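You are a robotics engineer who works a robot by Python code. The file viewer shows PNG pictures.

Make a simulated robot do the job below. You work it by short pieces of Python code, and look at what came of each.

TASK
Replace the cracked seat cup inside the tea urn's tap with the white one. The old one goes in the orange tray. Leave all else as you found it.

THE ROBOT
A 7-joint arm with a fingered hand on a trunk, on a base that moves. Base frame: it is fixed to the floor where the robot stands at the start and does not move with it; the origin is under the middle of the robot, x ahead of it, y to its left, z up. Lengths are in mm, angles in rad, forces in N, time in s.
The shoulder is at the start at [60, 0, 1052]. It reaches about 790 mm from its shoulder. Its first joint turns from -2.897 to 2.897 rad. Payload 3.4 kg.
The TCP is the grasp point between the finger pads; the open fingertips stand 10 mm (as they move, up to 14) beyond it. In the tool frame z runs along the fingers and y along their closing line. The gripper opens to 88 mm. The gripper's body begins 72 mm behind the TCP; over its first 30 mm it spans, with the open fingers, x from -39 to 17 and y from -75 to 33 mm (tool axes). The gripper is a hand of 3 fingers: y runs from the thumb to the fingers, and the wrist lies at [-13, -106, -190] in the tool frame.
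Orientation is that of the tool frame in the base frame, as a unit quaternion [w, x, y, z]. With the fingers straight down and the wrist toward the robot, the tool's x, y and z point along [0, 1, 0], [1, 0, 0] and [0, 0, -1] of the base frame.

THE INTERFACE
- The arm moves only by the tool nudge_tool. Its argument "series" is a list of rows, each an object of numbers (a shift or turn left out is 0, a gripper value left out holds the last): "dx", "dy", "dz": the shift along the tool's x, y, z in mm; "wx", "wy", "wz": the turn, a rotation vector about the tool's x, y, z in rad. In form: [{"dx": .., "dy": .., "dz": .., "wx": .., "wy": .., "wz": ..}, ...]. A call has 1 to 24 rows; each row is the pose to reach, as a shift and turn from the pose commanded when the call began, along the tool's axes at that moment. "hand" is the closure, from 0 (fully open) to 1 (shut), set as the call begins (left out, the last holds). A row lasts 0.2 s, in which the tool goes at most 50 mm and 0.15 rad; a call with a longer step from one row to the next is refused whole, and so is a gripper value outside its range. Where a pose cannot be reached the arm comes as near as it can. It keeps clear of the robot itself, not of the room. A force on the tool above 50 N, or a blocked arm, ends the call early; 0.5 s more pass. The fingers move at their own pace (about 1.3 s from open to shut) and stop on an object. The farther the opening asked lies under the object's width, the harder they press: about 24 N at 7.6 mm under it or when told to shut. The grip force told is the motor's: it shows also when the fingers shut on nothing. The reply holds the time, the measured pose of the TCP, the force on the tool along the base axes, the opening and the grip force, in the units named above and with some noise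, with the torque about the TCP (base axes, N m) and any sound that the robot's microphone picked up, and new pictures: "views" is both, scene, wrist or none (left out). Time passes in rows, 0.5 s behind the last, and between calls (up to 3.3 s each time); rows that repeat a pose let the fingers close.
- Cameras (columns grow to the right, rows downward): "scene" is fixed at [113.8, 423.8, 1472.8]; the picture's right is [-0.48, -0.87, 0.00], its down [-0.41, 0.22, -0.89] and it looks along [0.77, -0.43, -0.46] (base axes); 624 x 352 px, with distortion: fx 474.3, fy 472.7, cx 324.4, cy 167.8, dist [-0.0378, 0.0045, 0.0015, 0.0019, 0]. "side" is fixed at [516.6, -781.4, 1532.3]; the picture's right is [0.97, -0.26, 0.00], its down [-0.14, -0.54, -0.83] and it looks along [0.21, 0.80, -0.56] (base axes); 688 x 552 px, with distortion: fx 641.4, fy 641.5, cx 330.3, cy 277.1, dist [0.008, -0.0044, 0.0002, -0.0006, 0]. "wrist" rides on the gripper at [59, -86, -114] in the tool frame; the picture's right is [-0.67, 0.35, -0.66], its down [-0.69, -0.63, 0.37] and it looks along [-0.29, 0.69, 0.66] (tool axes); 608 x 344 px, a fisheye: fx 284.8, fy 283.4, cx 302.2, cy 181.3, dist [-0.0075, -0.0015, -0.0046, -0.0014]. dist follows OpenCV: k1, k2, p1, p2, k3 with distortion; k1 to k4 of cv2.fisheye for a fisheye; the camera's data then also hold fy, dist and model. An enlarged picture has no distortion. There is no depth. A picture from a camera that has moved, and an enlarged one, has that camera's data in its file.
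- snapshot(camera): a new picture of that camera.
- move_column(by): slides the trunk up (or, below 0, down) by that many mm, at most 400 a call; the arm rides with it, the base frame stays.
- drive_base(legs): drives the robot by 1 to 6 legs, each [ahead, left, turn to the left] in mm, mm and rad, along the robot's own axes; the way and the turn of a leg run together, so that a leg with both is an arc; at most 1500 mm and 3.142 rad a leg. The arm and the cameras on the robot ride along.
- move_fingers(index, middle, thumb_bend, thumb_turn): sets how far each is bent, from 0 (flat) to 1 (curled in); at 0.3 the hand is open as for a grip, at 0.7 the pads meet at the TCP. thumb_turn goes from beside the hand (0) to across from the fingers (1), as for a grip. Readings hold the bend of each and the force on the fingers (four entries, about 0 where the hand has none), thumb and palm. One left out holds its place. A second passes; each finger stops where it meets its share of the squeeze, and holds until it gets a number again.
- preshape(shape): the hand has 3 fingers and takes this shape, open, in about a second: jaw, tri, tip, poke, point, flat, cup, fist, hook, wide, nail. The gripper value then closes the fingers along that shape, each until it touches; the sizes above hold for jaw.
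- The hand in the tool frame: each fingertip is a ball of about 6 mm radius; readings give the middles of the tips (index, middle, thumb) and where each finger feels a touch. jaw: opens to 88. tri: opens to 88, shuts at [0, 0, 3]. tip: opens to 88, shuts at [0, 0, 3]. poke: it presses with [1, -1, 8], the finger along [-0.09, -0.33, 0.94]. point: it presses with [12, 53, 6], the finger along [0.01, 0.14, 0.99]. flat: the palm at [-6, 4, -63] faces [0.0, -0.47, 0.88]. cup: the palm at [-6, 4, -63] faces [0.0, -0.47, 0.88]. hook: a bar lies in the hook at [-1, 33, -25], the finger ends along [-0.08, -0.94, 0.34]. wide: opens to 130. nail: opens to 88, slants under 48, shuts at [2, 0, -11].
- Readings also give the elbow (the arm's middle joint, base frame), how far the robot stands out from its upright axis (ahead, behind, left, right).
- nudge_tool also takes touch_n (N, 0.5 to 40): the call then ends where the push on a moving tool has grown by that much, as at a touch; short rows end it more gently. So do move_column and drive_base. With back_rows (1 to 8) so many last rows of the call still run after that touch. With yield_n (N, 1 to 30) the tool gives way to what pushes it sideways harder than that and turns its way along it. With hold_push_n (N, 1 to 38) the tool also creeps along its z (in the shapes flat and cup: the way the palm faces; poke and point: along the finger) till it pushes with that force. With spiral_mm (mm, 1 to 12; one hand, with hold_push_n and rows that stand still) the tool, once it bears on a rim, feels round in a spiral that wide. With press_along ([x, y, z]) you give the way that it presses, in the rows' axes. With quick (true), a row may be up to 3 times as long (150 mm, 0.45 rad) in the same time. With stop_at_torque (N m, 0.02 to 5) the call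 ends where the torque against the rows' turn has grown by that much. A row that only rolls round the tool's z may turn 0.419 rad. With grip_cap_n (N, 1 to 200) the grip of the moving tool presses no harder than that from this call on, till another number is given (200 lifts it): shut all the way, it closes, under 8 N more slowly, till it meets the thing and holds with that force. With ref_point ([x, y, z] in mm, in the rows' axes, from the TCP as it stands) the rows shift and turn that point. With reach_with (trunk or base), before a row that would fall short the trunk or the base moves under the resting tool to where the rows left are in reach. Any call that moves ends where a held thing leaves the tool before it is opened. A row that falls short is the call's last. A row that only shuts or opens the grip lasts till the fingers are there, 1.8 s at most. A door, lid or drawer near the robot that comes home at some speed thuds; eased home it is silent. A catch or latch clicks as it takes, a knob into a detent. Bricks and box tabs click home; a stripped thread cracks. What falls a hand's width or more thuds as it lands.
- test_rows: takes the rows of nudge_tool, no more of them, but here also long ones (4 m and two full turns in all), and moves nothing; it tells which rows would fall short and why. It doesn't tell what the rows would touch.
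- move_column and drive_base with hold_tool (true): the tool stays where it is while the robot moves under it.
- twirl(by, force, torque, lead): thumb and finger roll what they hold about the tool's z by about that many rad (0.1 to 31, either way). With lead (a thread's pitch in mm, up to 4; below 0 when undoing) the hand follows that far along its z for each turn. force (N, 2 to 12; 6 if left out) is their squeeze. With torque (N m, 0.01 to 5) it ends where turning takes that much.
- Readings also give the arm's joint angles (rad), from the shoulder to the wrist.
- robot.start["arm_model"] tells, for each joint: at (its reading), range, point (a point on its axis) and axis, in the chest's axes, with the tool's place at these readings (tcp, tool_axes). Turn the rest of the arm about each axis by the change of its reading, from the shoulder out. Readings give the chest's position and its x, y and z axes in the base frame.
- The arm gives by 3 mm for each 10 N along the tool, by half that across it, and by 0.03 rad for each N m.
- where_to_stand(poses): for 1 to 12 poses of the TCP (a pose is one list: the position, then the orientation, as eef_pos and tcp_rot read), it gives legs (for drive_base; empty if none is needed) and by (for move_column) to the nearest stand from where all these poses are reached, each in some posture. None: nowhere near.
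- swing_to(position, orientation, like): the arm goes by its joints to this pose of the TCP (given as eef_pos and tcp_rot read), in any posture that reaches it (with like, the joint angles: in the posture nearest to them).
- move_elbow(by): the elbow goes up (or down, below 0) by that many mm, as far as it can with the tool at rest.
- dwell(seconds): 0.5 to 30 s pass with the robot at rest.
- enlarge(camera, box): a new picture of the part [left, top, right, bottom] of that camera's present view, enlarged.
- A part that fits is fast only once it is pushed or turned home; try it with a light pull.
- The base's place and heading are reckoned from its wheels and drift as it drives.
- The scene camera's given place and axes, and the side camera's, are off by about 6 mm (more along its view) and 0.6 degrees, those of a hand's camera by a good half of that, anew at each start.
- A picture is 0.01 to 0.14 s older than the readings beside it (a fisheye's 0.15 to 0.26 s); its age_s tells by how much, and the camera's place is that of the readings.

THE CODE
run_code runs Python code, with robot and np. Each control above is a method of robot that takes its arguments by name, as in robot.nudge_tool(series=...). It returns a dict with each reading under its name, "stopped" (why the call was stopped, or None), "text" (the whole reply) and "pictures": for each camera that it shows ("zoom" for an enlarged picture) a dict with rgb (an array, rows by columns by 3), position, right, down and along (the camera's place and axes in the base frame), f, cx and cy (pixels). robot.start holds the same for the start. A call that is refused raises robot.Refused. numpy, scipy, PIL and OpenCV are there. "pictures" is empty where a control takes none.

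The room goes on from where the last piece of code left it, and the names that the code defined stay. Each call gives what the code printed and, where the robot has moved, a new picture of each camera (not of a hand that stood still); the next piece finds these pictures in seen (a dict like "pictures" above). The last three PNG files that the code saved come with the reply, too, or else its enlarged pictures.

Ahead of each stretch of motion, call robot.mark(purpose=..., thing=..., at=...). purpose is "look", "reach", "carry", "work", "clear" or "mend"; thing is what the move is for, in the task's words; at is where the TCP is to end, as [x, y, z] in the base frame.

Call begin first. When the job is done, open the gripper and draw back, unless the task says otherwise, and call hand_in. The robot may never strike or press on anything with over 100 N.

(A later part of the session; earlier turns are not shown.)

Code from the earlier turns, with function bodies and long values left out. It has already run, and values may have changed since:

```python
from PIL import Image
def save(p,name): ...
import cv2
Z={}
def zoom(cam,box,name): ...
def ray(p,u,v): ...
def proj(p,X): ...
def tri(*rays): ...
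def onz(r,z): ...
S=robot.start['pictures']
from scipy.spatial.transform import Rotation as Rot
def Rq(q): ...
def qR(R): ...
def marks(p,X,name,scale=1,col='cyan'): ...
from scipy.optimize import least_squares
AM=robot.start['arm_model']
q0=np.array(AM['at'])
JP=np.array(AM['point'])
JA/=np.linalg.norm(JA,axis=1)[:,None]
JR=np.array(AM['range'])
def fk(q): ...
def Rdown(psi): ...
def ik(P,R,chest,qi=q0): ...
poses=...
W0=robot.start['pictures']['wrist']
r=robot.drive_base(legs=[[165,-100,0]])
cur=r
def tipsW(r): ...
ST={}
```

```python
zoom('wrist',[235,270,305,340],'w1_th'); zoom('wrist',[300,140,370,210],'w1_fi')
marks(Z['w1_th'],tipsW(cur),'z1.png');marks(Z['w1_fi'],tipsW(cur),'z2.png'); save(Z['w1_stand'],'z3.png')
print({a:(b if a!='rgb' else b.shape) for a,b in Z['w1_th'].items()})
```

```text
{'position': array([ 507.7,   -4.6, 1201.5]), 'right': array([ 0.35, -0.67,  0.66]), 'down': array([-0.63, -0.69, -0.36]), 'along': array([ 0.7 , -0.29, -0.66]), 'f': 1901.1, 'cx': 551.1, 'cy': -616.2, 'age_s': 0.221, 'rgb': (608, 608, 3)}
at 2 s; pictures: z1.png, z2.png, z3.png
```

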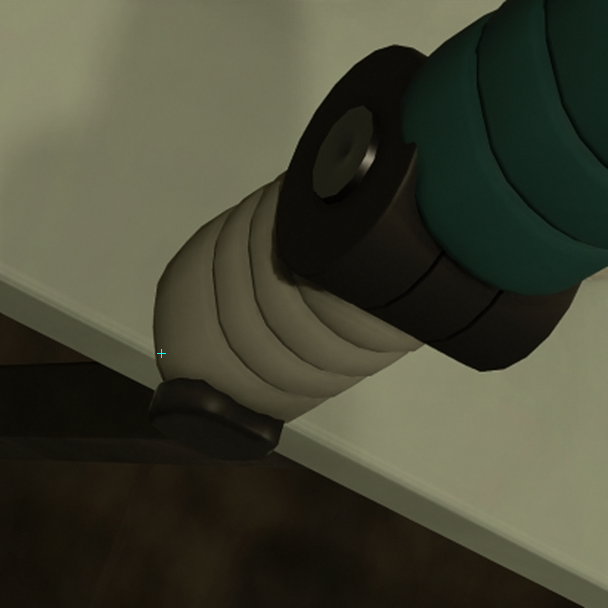

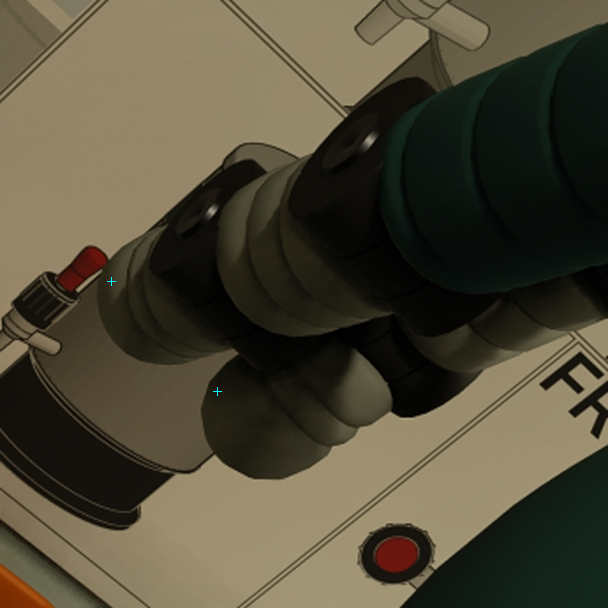

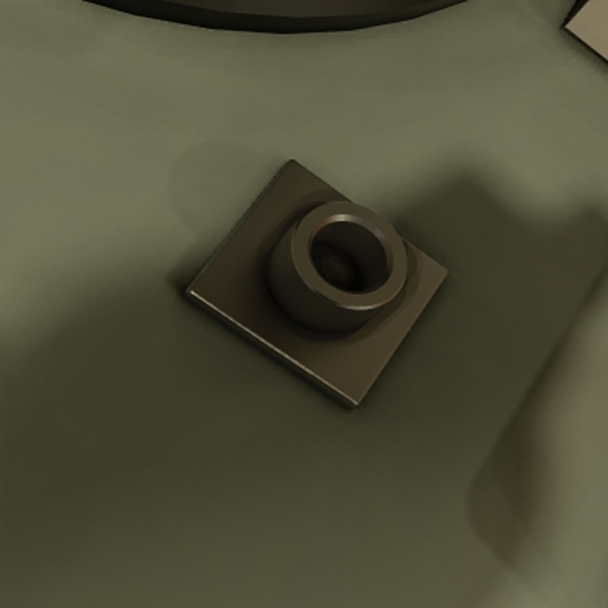

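```python
OBS=[]  # (picname, cam, state, point, (u,v), sigma_px)
def ob(pic,cam,st,pt,uv,s): OBS.append((pic,cam,st,pt,uv,s))
ob('sd_f','side',0,('tip',2,0),(140,398),3); ob('sd_f','side',0,('tip',1,0),(567,368),3)
ob('sc_f','scene',0,('tip',0,0),(196,137),2); ob('sc_f','scene',0,('tip',1,0),(226,127),2); ob('sc_f','scene',0,('tip',2,0),(409,290),2)
ob('sd_f1','side',1,('tip',2,1),(90.3,372.3),2.5); ob('sd_f1','side',1,('tip',1,1),(530,339),2.5)
ob('sc_f1','scene',1,('tip',0,1),(170,130),2); ob('sc_f1','scene',1,('tip',1,1),(205,122.5),2); ob('sc_f1','scene',1,('tip',2,1),(408,270.5),2)
ob('w1_th','wrist',1,('tip',2,1),(248,325),8); ob('w1_fi','wrist',1,('tip',0,1),(163,299),6); ob('w1_fi','wrist',1,('tip',1,1),(270,412),6)
for pic,cam,st,d in [('sd_tap','side',0,{'htop':(339,65),'btop':(343.5,218),'spout':(354,489)}),
  ('sc_tap','scene',0,{'htop':(311,39),'btop':(311,127),'spout':(312,286),'stand':(430,265),'sc1':(475,289),'sc2':(425,314)}),
  ('sd_stand','side',0,{'stand':(326,222),'sc1':(266,387),'sc2':(177,245)}),
  ('sd_cup','side',0,{'cup':(351,193)}),('sc_cup','scene',0,{'cup':(361,131)}),
  ('w0_tap','wrist',0,{'htop':(457,214),'btop':(352,320),'spout':(197,485)}),
  ('w1_tap','wrist',1,{'htop':(405,194),'btop':(351,341),'spout':(293,527)}),
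  ('w1_stand','wrist',1,{'stand':(349,254),'sc1':(356,403),'sc2':(190,291)})]:
    for k,uv in d.items(): ob(pic,cam,st,k,uv,4 if k in('htop','spout') else 2)
Z['S_side']=S['side'];Z['S_scene']=S['scene'];Z['W1']=seen['wrist'];Z['W0']=W0
ob('S_side','side',0,'knob',(398,83),1);ob('S_scene','scene',0,'knob',(269,75),1)
ob('S_side','side',0,'cTR',(687,364),1);ob('S_scene','scene',0,'cTR',(433,91),1)
CAL={'scene':np.zeros(6),'side':np.zeros(6),'wrist':np.zeros(6)}
def corr(p,cam,c=None,T=None):
    c=CAL[cam] if c is None else c
    B=np.stack([p['right'],p['down'],p['along']],1); U,_,Vt=np.linalg.svd(B); B=U@Vt
    pos=p['position']+B@c[:3]; B=B@Rot.from_rotvec(c[3:]).as_matrix()
    if T is not None: pos=T[0]@pos+T[1]; B=T[0]@B
    q=dict(p); q.update(position=pos,right=B[:,0],down=B[:,1],along=B[:,2]); return q
PT={}
def bundle(verbose=True):
    names=sorted({o[3] for o in OBS if isinstance(o[3],str)})
    sts=sorted({o[2] for o in OBS if o[1]=='wrist'}|{o[3][2] for o in OBS if not isinstance(o[3],str)})
    X0=[]
    for n in names:
        X0.append(PT[n] if n in PT else tri(*[ray(Z[o[0]],*o[4]) for o in OBS if o[3]==n])[0])
    sig=np.r_[[4,4,7,.007,.007,.007]*2,[2.5,2.5,4,.004,.004,.004],[3,3,.004],[1.5]*2,[.6,.6,.6,.002,.002,.002]*len(sts)]
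    npar=len(sig)
    def unpack(x):
        y=x[:npar]*sig
        cal={'scene':y[:6],'side':y[6:12],'wrist':y[12:18]}
        T={}
        for i,s in enumerate(sts):
            e=y[23+6*i:29+6*i]; R=Rot.from_rotvec(e[3:]).as_matrix(); c=np.array(ST[s]['eef_pos']); t=c-R@c+e[:3]
            if s==0:
                Rz=Rot.from_rotvec([0,0,y[20]]).as_matrix(); R=Rz@R; t=Rz@t+[y[18],y[19],0]
            T[s]=(R,t)
        return cal,T,y[21:23],dict(zip(names,x[npar:].reshape(-1,3)))
    def f(x):
        cal,T,dz,P=unpack(x); res=[]
        for pic,cam,st,pt,uv,s in OBS:
            p=corr(Z[pic],cam,cal[cam],T[st] if cam=='wrist' else None)
            if isinstance(pt,str): X=P[pt]
            else:
                r=ST[pt[2]]; t=np.array(r['fingertips'][pt[1]],float)+[0,0,dz[int(pt[1]==2)]]
                X=T[pt[2]][0]@(np.array(r['eef_pos'])+Rq(r['tcp_rot'])@t)+T[pt[2]][1]
            res+=list((proj(p,X)-uv)/s)
        ex=[(P['htop']-P['btop'])[:2]/.7,(P['spout']-P['btop'])[:2]/.7,[(P['sc1']-P['sc2'])[2]/.3]]
        return np.r_[res,np.concatenate(ex),x[:npar]]
    s=least_squares(f,np.r_[np.zeros(npar),np.ravel(X0)])
    cal,T,dz,P=unpack(s.x); CAL.update(cal); PT.update(P)
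    C=np.linalg.inv(s.jac.T@s.jac); sd=np.sqrt(np.diag(C))[npar:].reshape(-1,3)
    if verbose:
        for k in cal: print(k,cal[k][:3],np.degrees(cal[k][3:]))
        print('odo',s.x[18:21]*sig[18:21],'dz',dz,'cost',s.cost)
        for n,e in zip(names,sd): print(n,P[n],e)
        for o,rr in zip(OBS,s.fun[:2*len(OBS)].reshape(-1,2)):
            if np.abs(rr).max()>1.5: print('  res',o,rr)
bundle()
```

```text
scene [-3.5   3.42 -9.95] [-0.42 -0.64 -0.17]
side [ 2.32  0.52 -4.91] [-0.12 -0.35 -0.11]
wrist [-3.68 -1.36 -6.03] [ 0.06 -0.2   0.14]
odo [-2.66  0.09  0.  ] dz [-0.36  0.08] cost 21.810557580091864
btop [691.92 112.05 993.55] [1.11 1.06 1.55]
cTR [1017.22 -380.57 1070.05] [2.97 2.37 2.71]
cup [ 705.96 -289.14  833.98] [1.32 1.46 2.17]
htop [ 692.03  112.06 1045.48] [1.19 1.12 1.57]
knob [ 862.68  134.88 1229.48] [2.13 2.13 2.04]
sc1 [733.89 -24.48 803.42] [1.32 1.12 2.04]
sc2 [728.57  14.   803.44] [1.33 1.15 2.05]
spout [692.13 111.55 894.03] [1.24 1.19 2.08]
stand [750.45  -2.36 817.68] [1.36 1.13 2.04]
  res ('sc_f', 'scene', 0, ('tip', 1, 0), (226, 127), 2) [-1.79 -0.06]
at 2 s; pictures: none, as the robot has not moved
```

```python
from scipy.spatial.transform import Slerp
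CMD={'P':np.array(cur['eef_pos'],float),'R':Rq(cur['tcp_rot'])}
def rows_for(poses):
    P,R=CMD['P'],CMD['R']; out=[]
    for p,r in poses:
        d=R.T@(np.array(p,float)-P); w=Rot.from_matrix(R.T@r).as_rotvec()
        out.append(dict(dx=float(d[0]),dy=float(d[1]),dz=float(d[2]),wx=float(w[0]),wy=float(w[1]),wz=float(w[2])))
    return out
def path(wps,R1=None,vmax=38,acc=12,blend=30,rspan=(0,1),wmax=.125):
    """smooth path from the commanded pose through waypoints; vmax mm/row"""
    W=[CMD['P']]+[np.array(w,float) for w in wps]; R0=CMD['R']; R1=R0 if R1 is None else R1
    pts=[W[0]]
    for i in range(1,len(W)-1):
        a,b=W[i-1]-W[i],W[i+1]-W[i]; la,lb=np.linalg.norm(a),np.linalg.norm(b)
        A=W[i]+a/la*min(blend,la*.5); B=W[i]+b/lb*min(blend,lb*.5)
        for t in np.linspace(0,1,12): pts.append((1-t)**2*A+2*t*(1-t)*W[i]+t*t*B)
    pts.append(W[-1]); pts=np.array(pts)
    s=np.r_[0,np.cumsum(np.linalg.norm(np.diff(pts,axis=0),axis=1))]; L=max(s[-1],1e-6)
    ang=np.linalg.norm(Rot.from_matrix(R0.T@R1).as_rotvec())
    if ang>1e-3: vmax=min(vmax,wmax*L*(rspan[1]-rspan[0])/ang)
    n=1
    while True:
        k=np.arange(n); v=np.minimum(vmax,acc*np.minimum(k+1,n-k))
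        if v.sum()>=L: break
        n+=1
    ss=np.cumsum(v)/v.sum()*L
    sl=Slerp([0,1],Rot.from_matrix([R0,R1]))
    return [(np.array([np.interp(x,s,pts[:,j]) for j in range(3)]),sl(np.clip((x/L-rspan[0])/(rspan[1]-rspan[0]),0,1)).as_matrix()) for x in ss]
def show(r):
    R=Rq(r['tcp_rot']); 
    print('t',r['time'],'pos',r['eef_pos'],'cmd',CMD['P'],'yaw',round(np.degrees(np.arctan2(R[1,1],R[0,1])),1),'zax',(R[:,2]*100).round(1),'F',r['contact_force'],'T',r['wrist_torque'],'w',r['grip_width'],'gf',r['gripper_force'],'stop',r['stopped'])
    known=('time','eef_pos','tcp_rot','contact_force','wrist_torque','grip_width','gripper_force','shape','bend','joint angles','elbow','trunk travel','robot x','stands out','chest')
    for l in r['text'].split('\n'):
        if not l.startswith(known): print('   ',l)
def run(poses,**kw):
    global cur
    for i in range(0,len(poses),24):
        ch=poses[i:i+24]
        r=robot.nudge_tool(series=rows_for(ch),**kw); cur=r
        if r['stopped'] or any(k in kw for k in('hold_push_n','yield_n')):
            CMD['P']=np.array(r['eef_pos'],float); CMD['R']=ch[-1][1]
            if r['stopped']: break
        else: CMD['P'],CMD['R']=np.array(ch[-1][0],float),ch[-1][1]
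    show(r); return r
def hand(w): return float(np.clip(1-w/88,0,1))
PSI=60; RT=Rdown(PSI)
XO=-1.5   # a round part sits at this tool x between the three tips
def tcp_for(xy,z,R,off=None):
    o=np.array([XO,0,0]) if off is None else np.array([off[0],off[1],0])
    return np.array([xy[0],xy[1],z])-R@o
TAP=PT['btop'][:2].copy()
goal=tcp_for(TAP,1070,RT)
pp=path([goal+[-14,-20,16],goal],RT)
print(len(pp),robot.test_rows(series=rows_for(pp))['text'])
for P,ps in [((692,112,1130),60),((692,112,955),60),((750,-2,850),45),((660,-80,830),45),((706,-289,825),10)]:
    print(ik(np.array(P,float),Rdown(ps),np.array(cur['chest position'])))
robot.mark(purpose='reach',thing="tap's red handle",at=[float(x) for x in tcp_for(TAP,1022,RT)])
r=run(pp,hand=hand(46)); print(r['joint angles'],r['chest position'])
ST[2]=r
def zat(cam,X,half,name,asp=None):
    base={'side':S['side'],'scene':S['scene']}.get(cam) or robot.snapshot(camera='wrist')['pictures']['wrist']
    u,v=proj(corr(base,cam),X); H,Wd=base['rgb'].shape[:2]
    a=asp or (Wd/H if cam!='wrist' else 1)
    box=[max(0,int(u-half*a)),max(0,int(v-half)),min(Wd,int(u+half*a)),min(H,int(v+half))]
    zoom(cam,box,name); Z[name]['cam']=cam; return Z[name]
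def cp(name): return corr(Z[name],Z[name]['cam'])
for cam,h,n in [('side',46,'sd2'),('scene',35,'sc2'),('wrist',75,'w2')]:
    zat(cam,[*TAP,1052],h,n); marks(cp(n),np.vstack([tipsW(r),PT['htop'],PT['btop']]),n+'.png',2 if cam=='scene' else 1)
```

```text
10 every row is in reach
fingertips at the last pose, as now bent (base frame): [[712.0, 156.0, 1069.0], [724.0, 150.0, 1068.0], [667.0, 68.0, 1070.0]]
(array([-0.03,  0.4 ,  0.33,  1.17,  0.33,  1.12, -0.82]), np.float64(0.004177037025422224))
(array([ 0.19,  0.55,  0.59,  1.6 ,  0.26,  0.61, -0.97]), np.float64(0.004451055576723944))
(array([ 0.46,  0.87,  0.67,  1.54, -0.03,  0.4 , -0.86]), np.float64(0.005157640214415741))
(array([ 0.98,  0.83,  0.93,  1.97, -0.23,  0.28, -0.92]), np.float64(0.00645720832474944))
(array([ 1.05,  0.88,  0.67,  1.65, -0.09,  0.28, -0.79]), np.float64(0.006601758734902993))
t 4.9 pos [692.1, 112.0, 1072.9] cmd [ 690.62  112.8  1070.  ] yaw 60.1 zax [   0.3    0.5 -100. ] F [-0.6, -0.5, 0.4] T [-0.02, 0.03, 0.0] w 45.9 gf 0.1 stop None
    finger forces: [0.0, 0.0, 0.0, 0.0, 0.0, 0.0]
    fingertips: [[5.6, 29.4, 4.5], [-9.0, 28.9, 2.5], [0.3, -28.5, 2.7]]
    joints allow a turn about the tool's z of: [2.443, -0.873]
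[-0.29, 0.363, -0.045, 1.389, 0.571, 0.979, -1.021] [166.9, -98.0, 1051.1]
at 5 s; pictures: scene, wrist, side, sd2.png, sc2.png, w2.png
```

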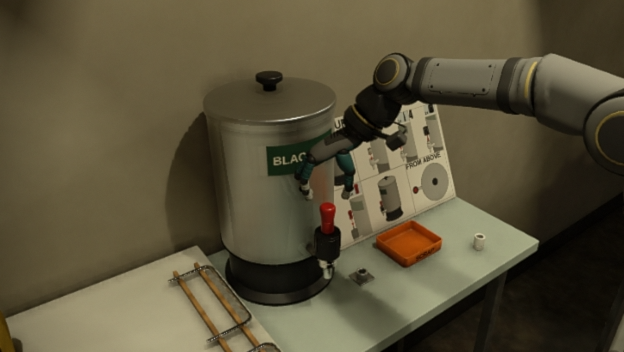

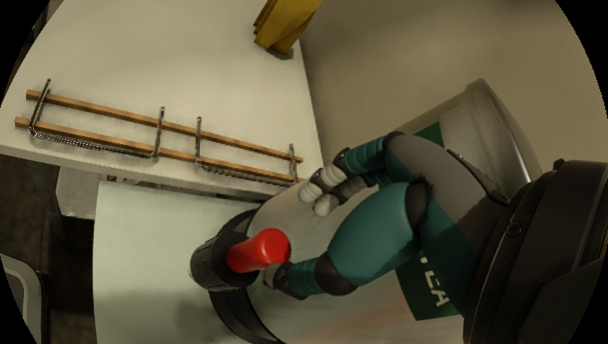

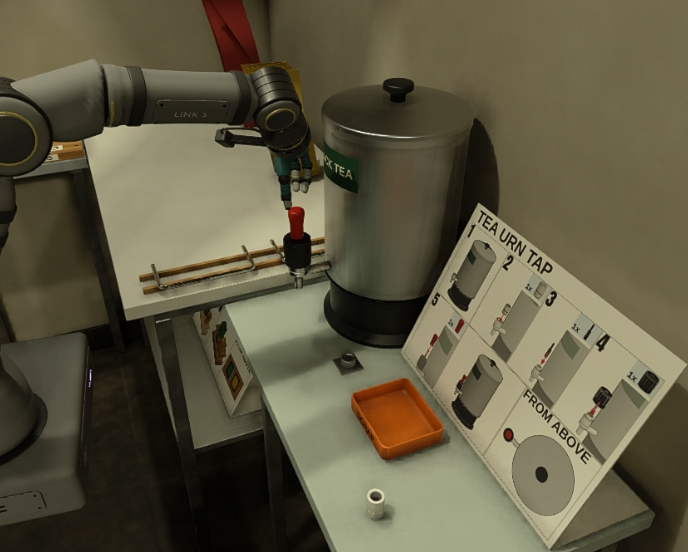

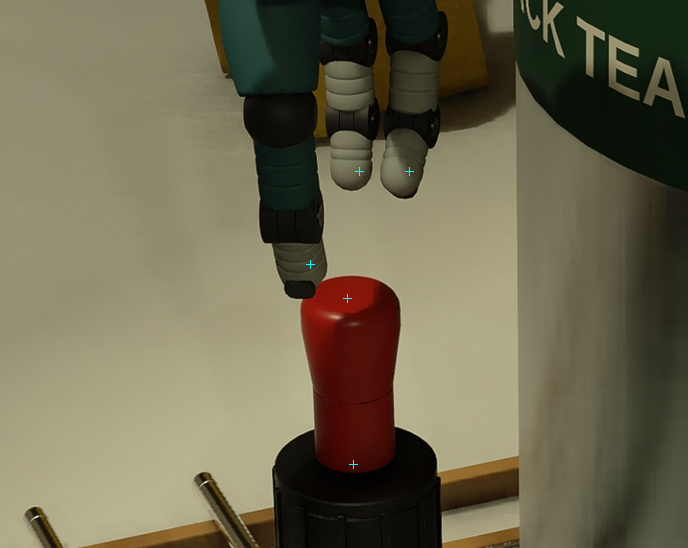

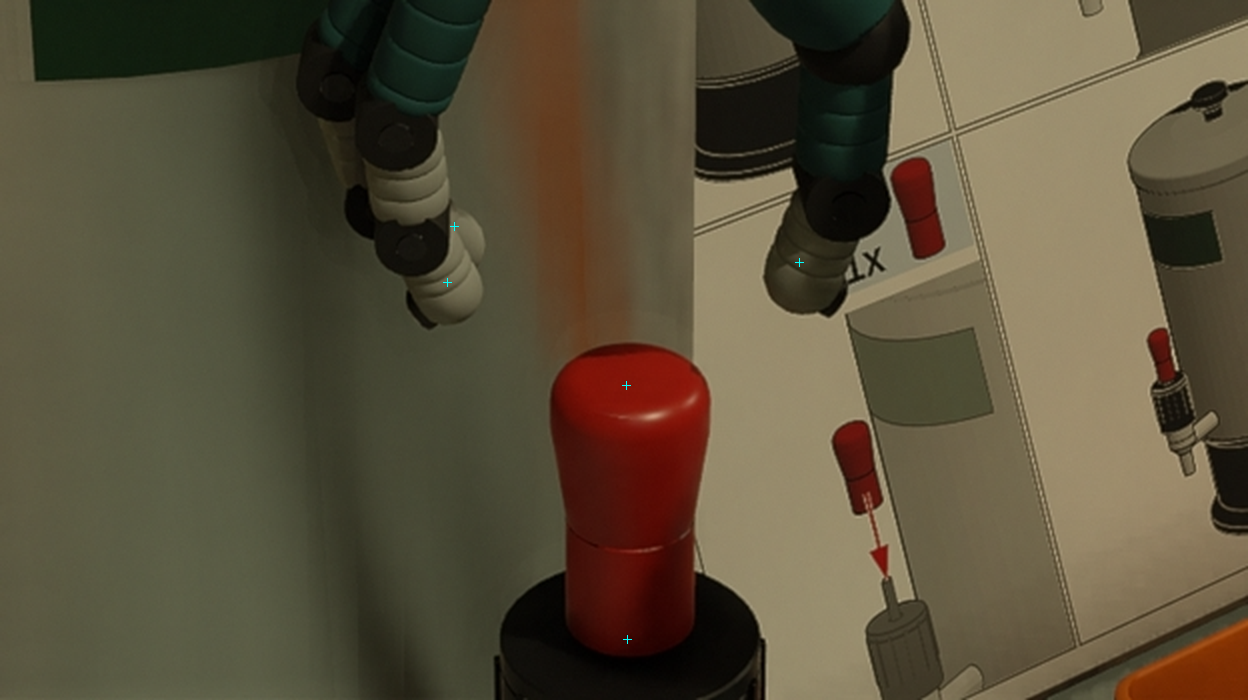

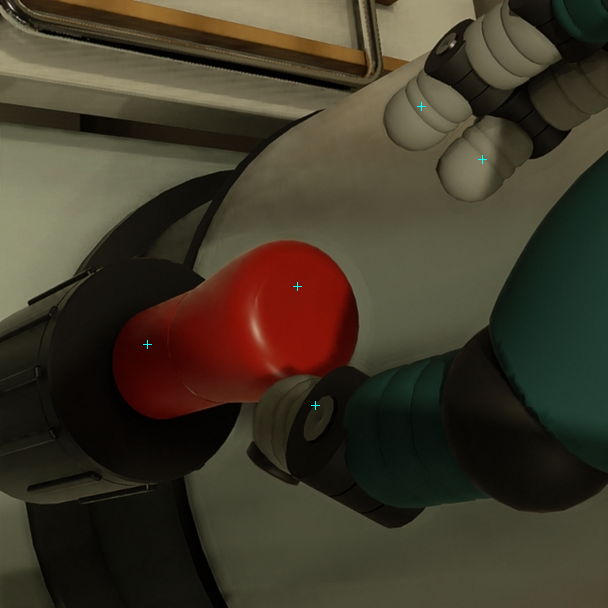

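```python
ob('sd2','side',2,('tip',0,2),(351,170),2); ob('sd2','side',2,('tip',1,2),(402,177),2); ob('sd2','side',2,('tip',2,2),(301,268),3)
ob('sc2','scene',2,('tip',0,2),(449/2,290/2),1.5); ob('sc2','scene',2,('tip',2,2),(803/2,275/2),1.5)
ob('w2','wrist',2,('tip',0,2),(417,118),3); ob('w2','wrist',2,('tip',1,2),(472,168),3)
ob('w2','wrist',2,'htop',(308,308),4); ob('w2','wrist',2,'btop',(153,370),4)
ob('sd2','side',2,'htop',(351,297),3); ob('sc2','scene',2,'htop',(630/2,378/2),2)
ob('sd2','side',2,'btop',(355,464),2); ob('sc2','scene',2,'btop',(630/2,638/2),1.5)
bundle()
for i in range(3):
    r=robot.snapshot(camera='wrist'); print(r['text'], r['pictures']['wrist']['position'])
print(Z['w2']['position'])
```

```text
scene [ -4.52   4.29 -10.5 ] [-0.26 -0.58 -0.06]
side [ 0.77  0.52 -8.05] [-0.1  -0.16 -0.21]
wrist [-3.27 -2.32 -5.42] [ 0.   -0.11  0.21]
odo [-2.09  0.38 -0.  ] dz [-0.33  0.18] cost 51.3087868803059
btop [693.65 110.74 994.13] [0.65 0.62 1.23]
cTR [1018.72 -382.71 1071.76] [2.72 2.18 2.54]
cup [ 707.46 -290.64  834.07] [1.2  1.31 1.95]
htop [ 693.84  110.58 1046.48] [0.69 0.63 1.22]
knob [ 863.99  134.24 1230.92] [1.79 1.89 1.81]
sc1 [735.97 -25.64 803.65] [1.   0.89 1.68]
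sc2 [730.7   12.89 803.68] [0.98 0.9  1.68]
spout [693.92 110.32 894.67] [0.87 0.84 1.77]
stand [752.55  -3.51 818.  ] [1.01 0.89 1.68]
  res ('sc_f', 'scene', 0, ('tip', 1, 0), (226, 127), 2) [-1.6   0.08]
  res ('w1_th', 'wrist', 1, ('tip', 2, 1), (248, 325), 8) [-1.64  2.87]
  res ('w1_fi', 'wrist', 1, ('tip', 0, 1), (163, 299), 6) [-1.23  1.67]
  res ('w1_fi', 'wrist', 1, ('tip', 1, 1), (270, 412), 6) [-2.05  0.57]
  res ('w1_tap', 'wrist', 1, 'btop', (351, 341), 2) [1.57 0.67]
  res ('sd2', 'side', 2, ('tip', 1, 2), (402, 177), 2) [-0.33 -2.1 ]
  res ('w2', 'wrist', 2, ('tip', 0, 2), (417, 118), 3) [ 0.75 -2.45]
  res ('w2', 'wrist', 2, ('tip', 1, 2), (472, 168), 3) [ 2.89 -1.37]
  res ('w2', 'wrist', 2, 'btop', (153, 370), 4) [ 0.5 -2.6]
taken [ 596.7   64.2 1184.8]
taken [ 596.7   64.2 1184.8]
taken [ 596.7   64.2 1184.8]
[ 596.7   64.2 1184.8]
at 5 s; pictures: none, as the robot has not moved
```

```python
TAP=PT['btop'][:2].copy()
g=CMD['P']+[0.3,-0.5,-49]
r=run(path([g],vmax=16,acc=8))
r=run([(g,RT)]*4,hand=1.0)
ST[3]=r
for cam,h,n in [('side',46,'sd3'),('scene',35,'sc3'),('wrist',75,'w3')]:
    zat(cam,[*TAP,1015],h,n); marks(cp(n),np.vstack([tipsW(r),PT['htop'],PT['btop']]),n+'.png',2 if cam=='scene' else 1)
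```

```text
t 6.4 pos [690.9, 110.7, 1021.5] cmd [ 690.92  112.3  1021.  ] yaw 60.1 zax [   0.3    0.5 -100. ] F [0.0, 0.4, -0.8] T [-0.04, 0.01, -0.02] w 45.9 gf 0.1 stop None
    finger forces: [0.0, 0.0, 0.0, 0.0, 0.1, 0.0]
    fingertips: [[5.6, 29.4, 4.5], [-9.0, 28.9, 2.5], [0.3, -28.5, 2.7]]
    joints allow a turn about the tool's z of: [2.618, -1.047]
t 8.5 pos [691.2, 111.4, 1020.0] cmd [ 690.92  112.3  1021.  ] yaw 60.1 zax [   0.3    0.5 -100. ] F [0.4, 0.3, 0.8] T [0.02, -0.02, 0.0] w 10.5 gf 17.3 stop None
    mean force: [-0.18, 0.24, 0.03]
    finger forces: [10.0, 7.4, 0.0, 0.1, 17.5, 0.0]
    fingertips: [[6.8, 9.5, 3.3], [-10.6, 12.4, 2.6], [1.7, -13.8, 2.6]]
    touch: [[3.9, 6.8, 2.5], [-9.0, 8.8, 3.1], [0.3, -9.7, 2.1]]
    joints allow a turn about the tool's z of: [2.618, -1.047]
at 9 s; pictures: scene, wrist, side, sd3.png, sc3.png, w3.png
```

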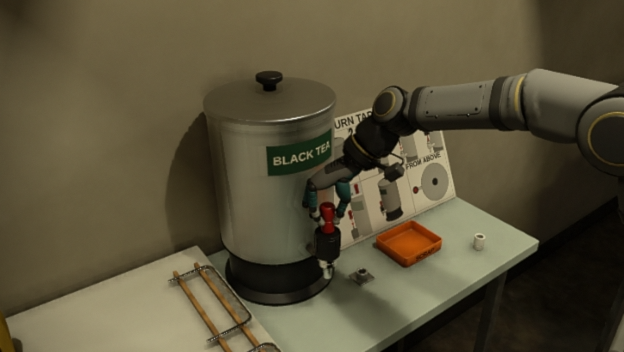

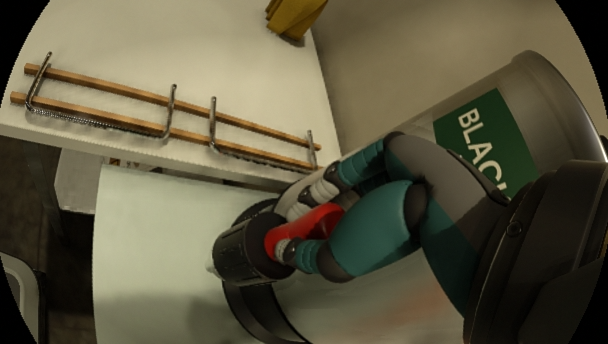

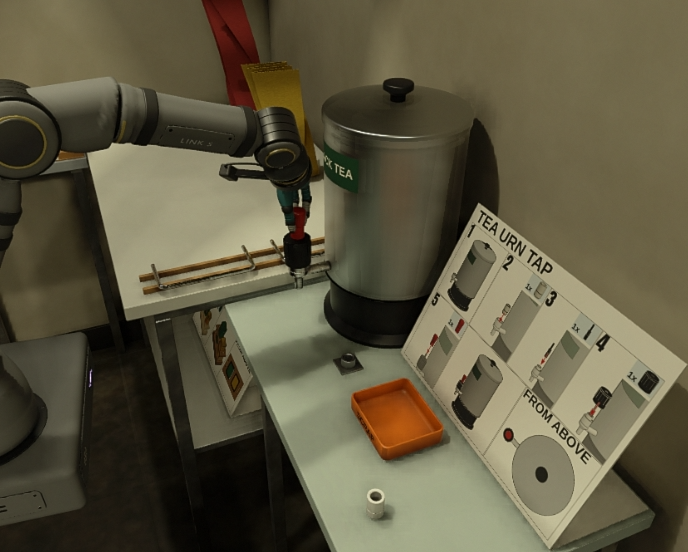

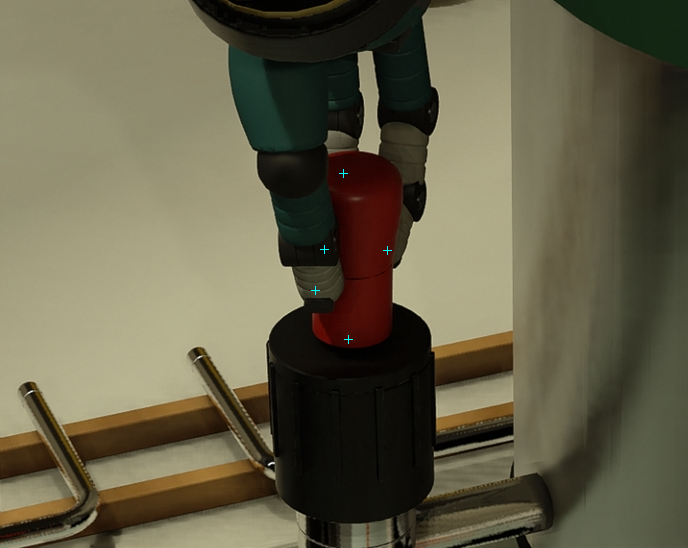

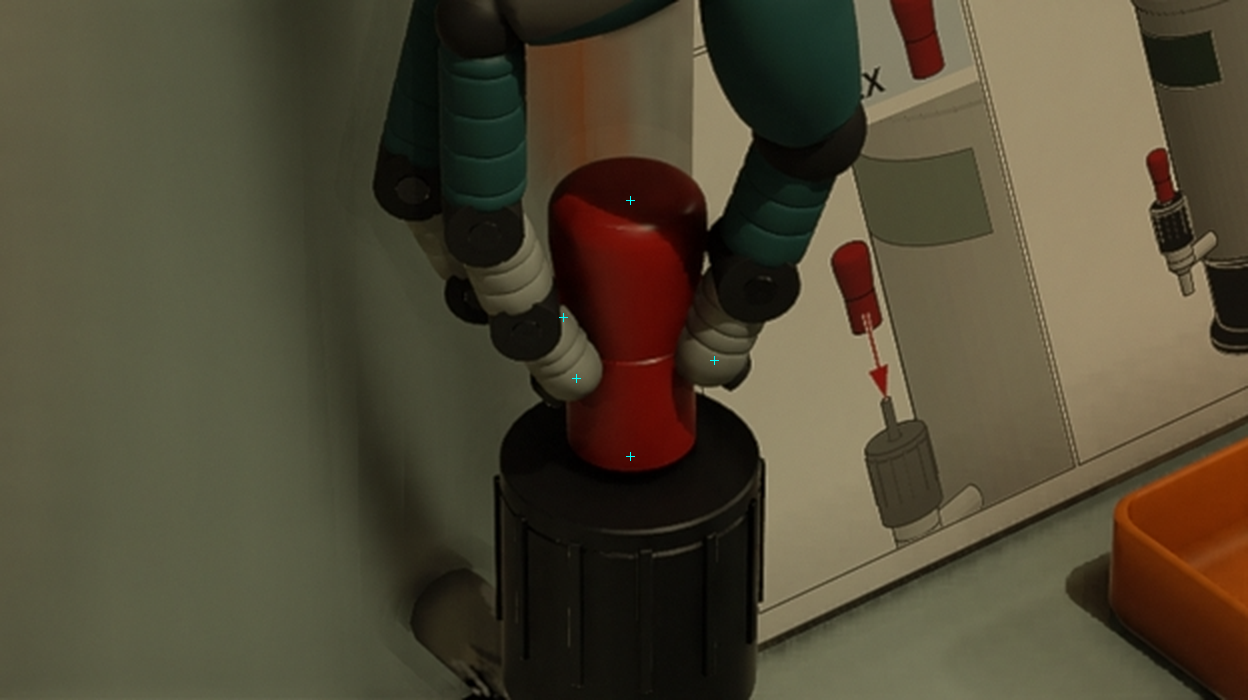

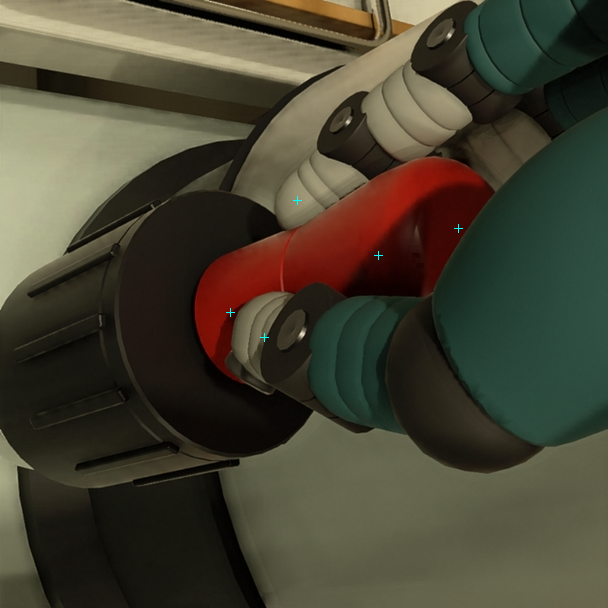

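```python
GH=CMD['P'].copy()   # grip pose of the handle when seated
robot.mark(purpose='work',thing="tap's red handle",at=[float(x) for x in GH+[0,0,38]])
r=run(path([GH+[0,0,38]],vmax=4,acc=2),touch_n=20)
for cam,h,n in [('side',46,'sd4'),('scene',40,'sc4'),('wrist',75,'w4')]:
    zat(cam,[*TAP,1015],h,n)
```

```text
t 11.4 pos [691.9, 111.0, 1062.3] cmd [ 690.92  112.3  1059.  ] yaw 60.1 zax [   0.3    0.5 -100. ] F [0.5, 0.0, -0.4] T [0.01, 0.02, 0.01] w 9.7 gf 17.1 stop None
    finger forces: [9.7, 8.7, 0.1, 0.0, 16.2, 0.1]
    fingertips: [[5.8, 7.5, 3.7], [-8.9, 13.4, 3.7], [0.3, -13.7, 2.0]]
    touch: [[3.5, 5.9, 2.7], [-7.8, 9.7, 2.7], [-0.7, -11.0, 1.5]]
    joints allow a turn about the tool's z of: [2.443, -0.873]
    heard: pop
at 11 s; pictures: scene, wrist, side, sd4.png, sc4.png, w4.png
```

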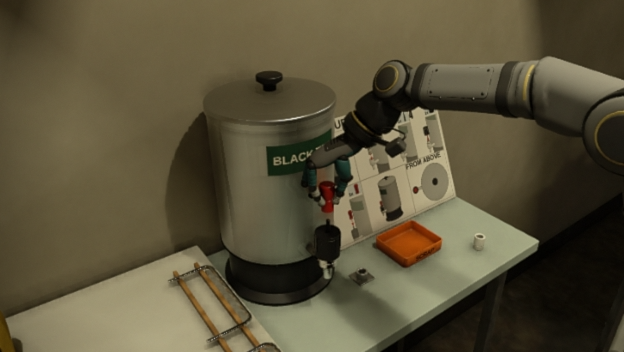

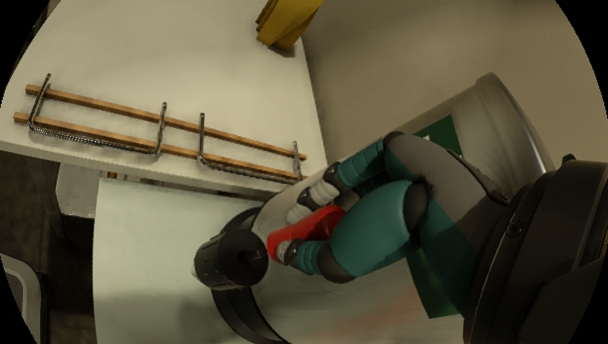

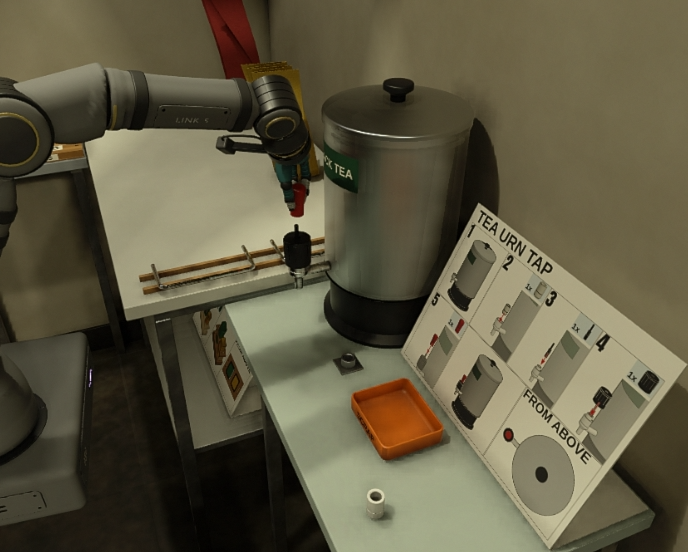

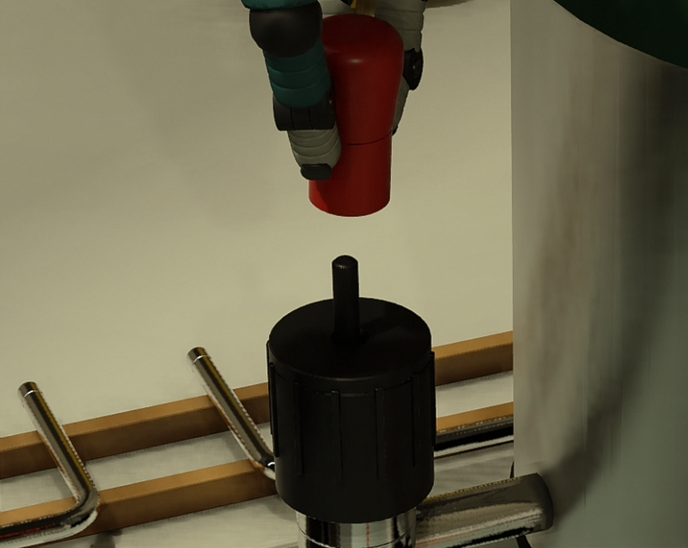

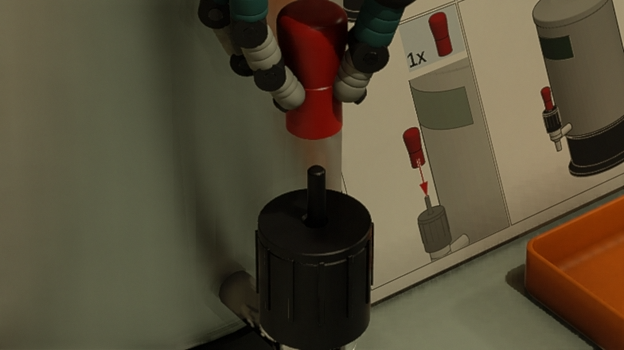

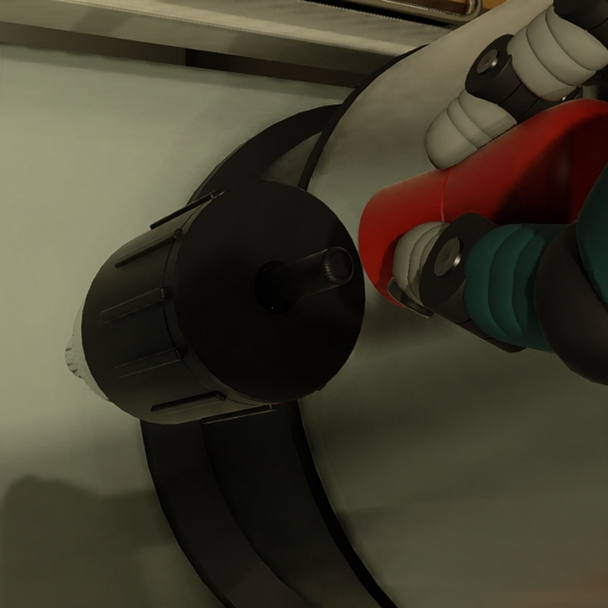

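```python
Sd=corr(S['side'],'side'); Sc=corr(S['scene'],'scene')
print('edge',onz(ray(Sd,226,305),800),onz(ray(Sd,333,551),800),onz(ray(Sc,365,351),800),onz(ray(Sc,538,241),800))
print('stem top',tri(ray(corr(Z['sd4'],'side'),345,261),ray(corr(Z['sc4'],'scene'),316,170)))
HP=np.array([672.,-115.])
g=np.array([*HP,838.])
pp=path([CMD['P']+[-18,-70,4],[*HP,930],g],blend=70)
print(len(pp),robot.test_rows(series=rows_for(pp))['text'])
robot.mark(purpose='carry',thing="tap's red handle",at=[*HP,826.])
r=run(pp); print(r['joint angles'],r['chest position'])
for cam,h,n in [('side',46,'sd5'),('scene',30,'sc5')]:
    zat(cam,[*HP,835],h,n); marks(cp(n),np.vstack([tipsW(r),[*HP,800]]),n+'.png',2 if cam=='scene' else 1)
```

```text
edge [572.77 220.38 800.  ] [ 639.64 -330.61  800.  ] [585.53  95.51 800.  ] [ 659.62 -435.43  800.  ]
stem top (array([ 693.22,  110.61, 1019.1 ]), [0.26668597792705084, 0.2666859779270676])
12 every row is in reach
fingertips at the last pose, as now bent (base frame): [[672.0, -106.0, 836.0], [688.0, -109.0, 835.0], [667.0, -128.0, 837.0]]
t 12.9 pos [673.2, 19.4, 1041.4] cmd [ 673.2   19.4 1041.4] yaw 60.0 zax [   0.6    0.7 -100. ] F [0.1, -0.3, 0.0] T [-0.01, 0.0, 0.01] w 0.0 gf 10.5 stop stopped in row 6: the held thing left the tool; the commanded pose is now the measured one
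    finger forces: [0.0, 0.0, 0.1, 0.0, 0.0, 0.0]
    fingertips: [[4.0, 3.2, 3.8], [-8.8, 3.9, 3.0], [-0.6, -5.9, 3.3]]
    joints allow a turn about the tool's z of: [2.967, -1.222]
    heard: thud, thud, thud, thud
    stopped in row 6: the held thing left the tool; the commanded pose is now the measured one
[-0.091, 0.255, -0.052, 1.634, 0.682, 0.981, -1.316] [166.5, -98.9, 1050.9]
at 13 s; pictures: scene, wrist, side, sd5.png, sc5.png
```

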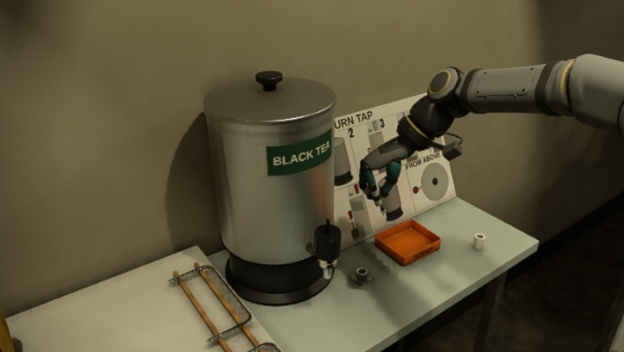

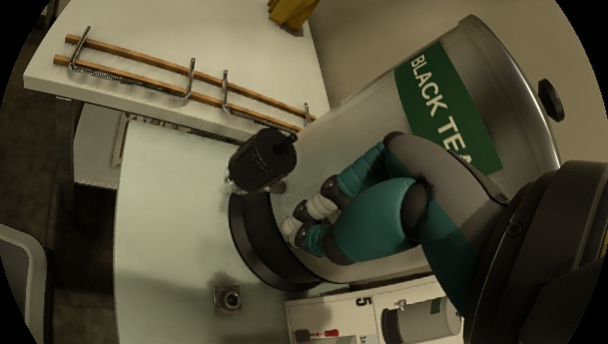

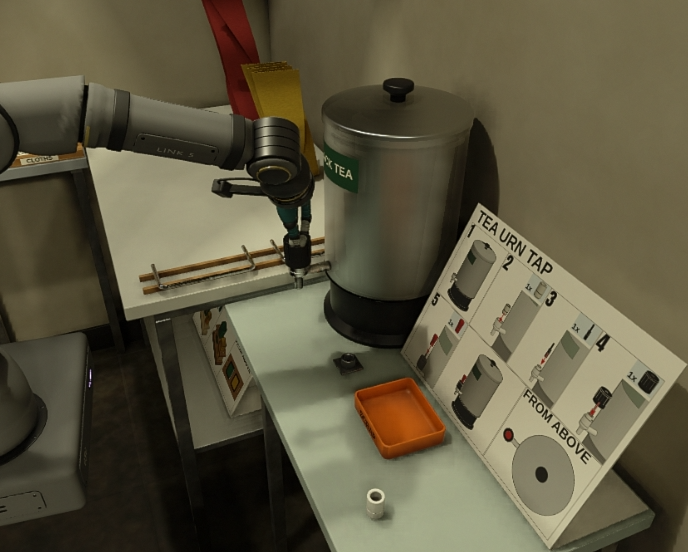

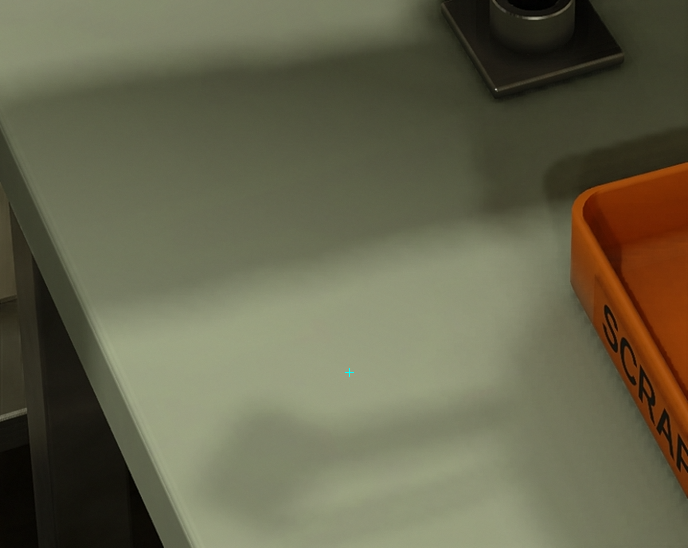

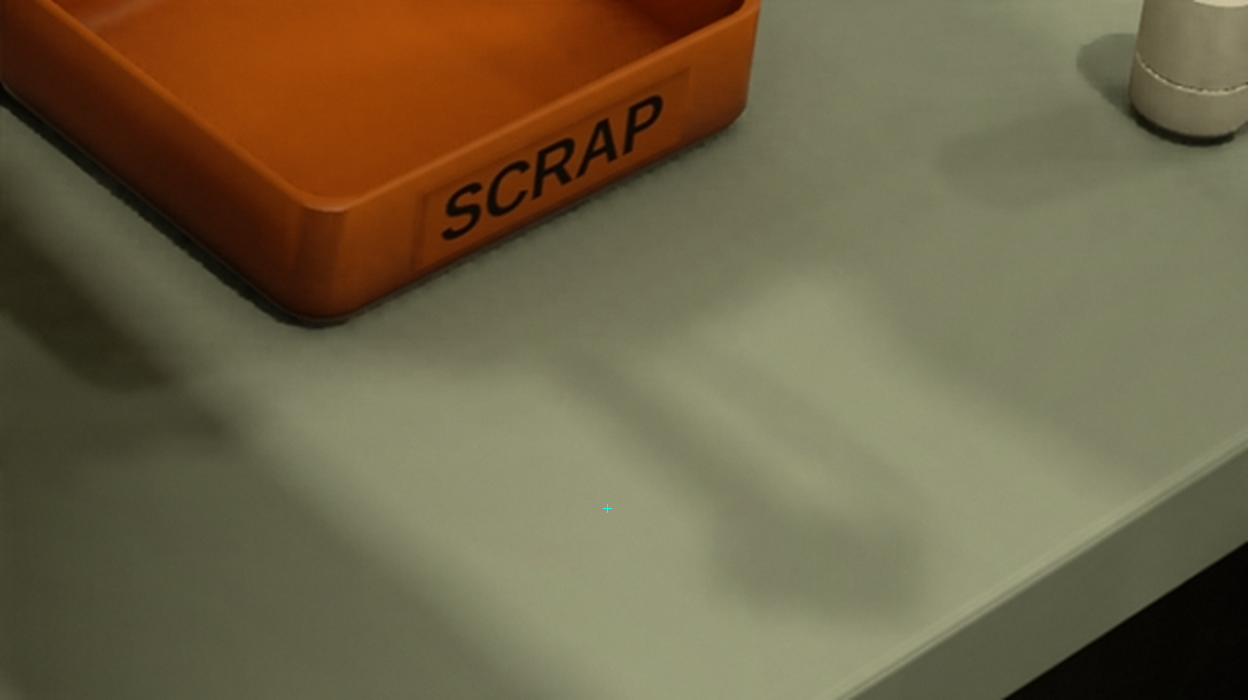

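```python
for cam in ['scene','side','wrist']:
    a=seen[cam]['rgb'].astype(float)
    im=np.clip(255*(a/255)**0.55,0,255).astype(np.uint8)
    Image.fromarray(im).resize((im.shape[1]*2,im.shape[0]*2),Image.LANCZOS).save('b_'+cam+'.png')
    m=((a[...,0]>2.2*a[...,1])&(a[...,0]>2.2*a[...,2])&(a[...,0]>22)).astype(np.uint8)
    n,l,st,ce=cv2.connectedComponentsWithStats(m)
    print(cam,[(ce[i].round().tolist(),int(st[i,4])) for i in range(1,n) if st[i,4]>2])
```

```text
scene [([356.0, 188.0], 13), ([415.0, 190.0], 11), ([350.0, 214.0], 13), ([406.0, 242.0], 1586)]
side [([234.0, 50.0], 3596), ([459.0, 325.0], 47), ([434.0, 339.0], 29), ([542.0, 361.0], 5), ([463.0, 378.0], 13), ([392.0, 409.0], 2286), ([361.0, 412.0], 8), ([592.0, 412.0], 10), ([366.0, 421.0], 24), ([373.0, 435.0], 28), ([429.0, 432.0], 7), ([508.0, 435.0], 50), ([412.0, 447.0], 392), ([419.0, 439.0], 3), ([422.0, 438.0], 3)]
wrist [([332.0, 333.0], 61), ([317.0, 334.0], 3)]
at 13 s; pictures: b_scene.png, b_side.png, b_wrist.png
```

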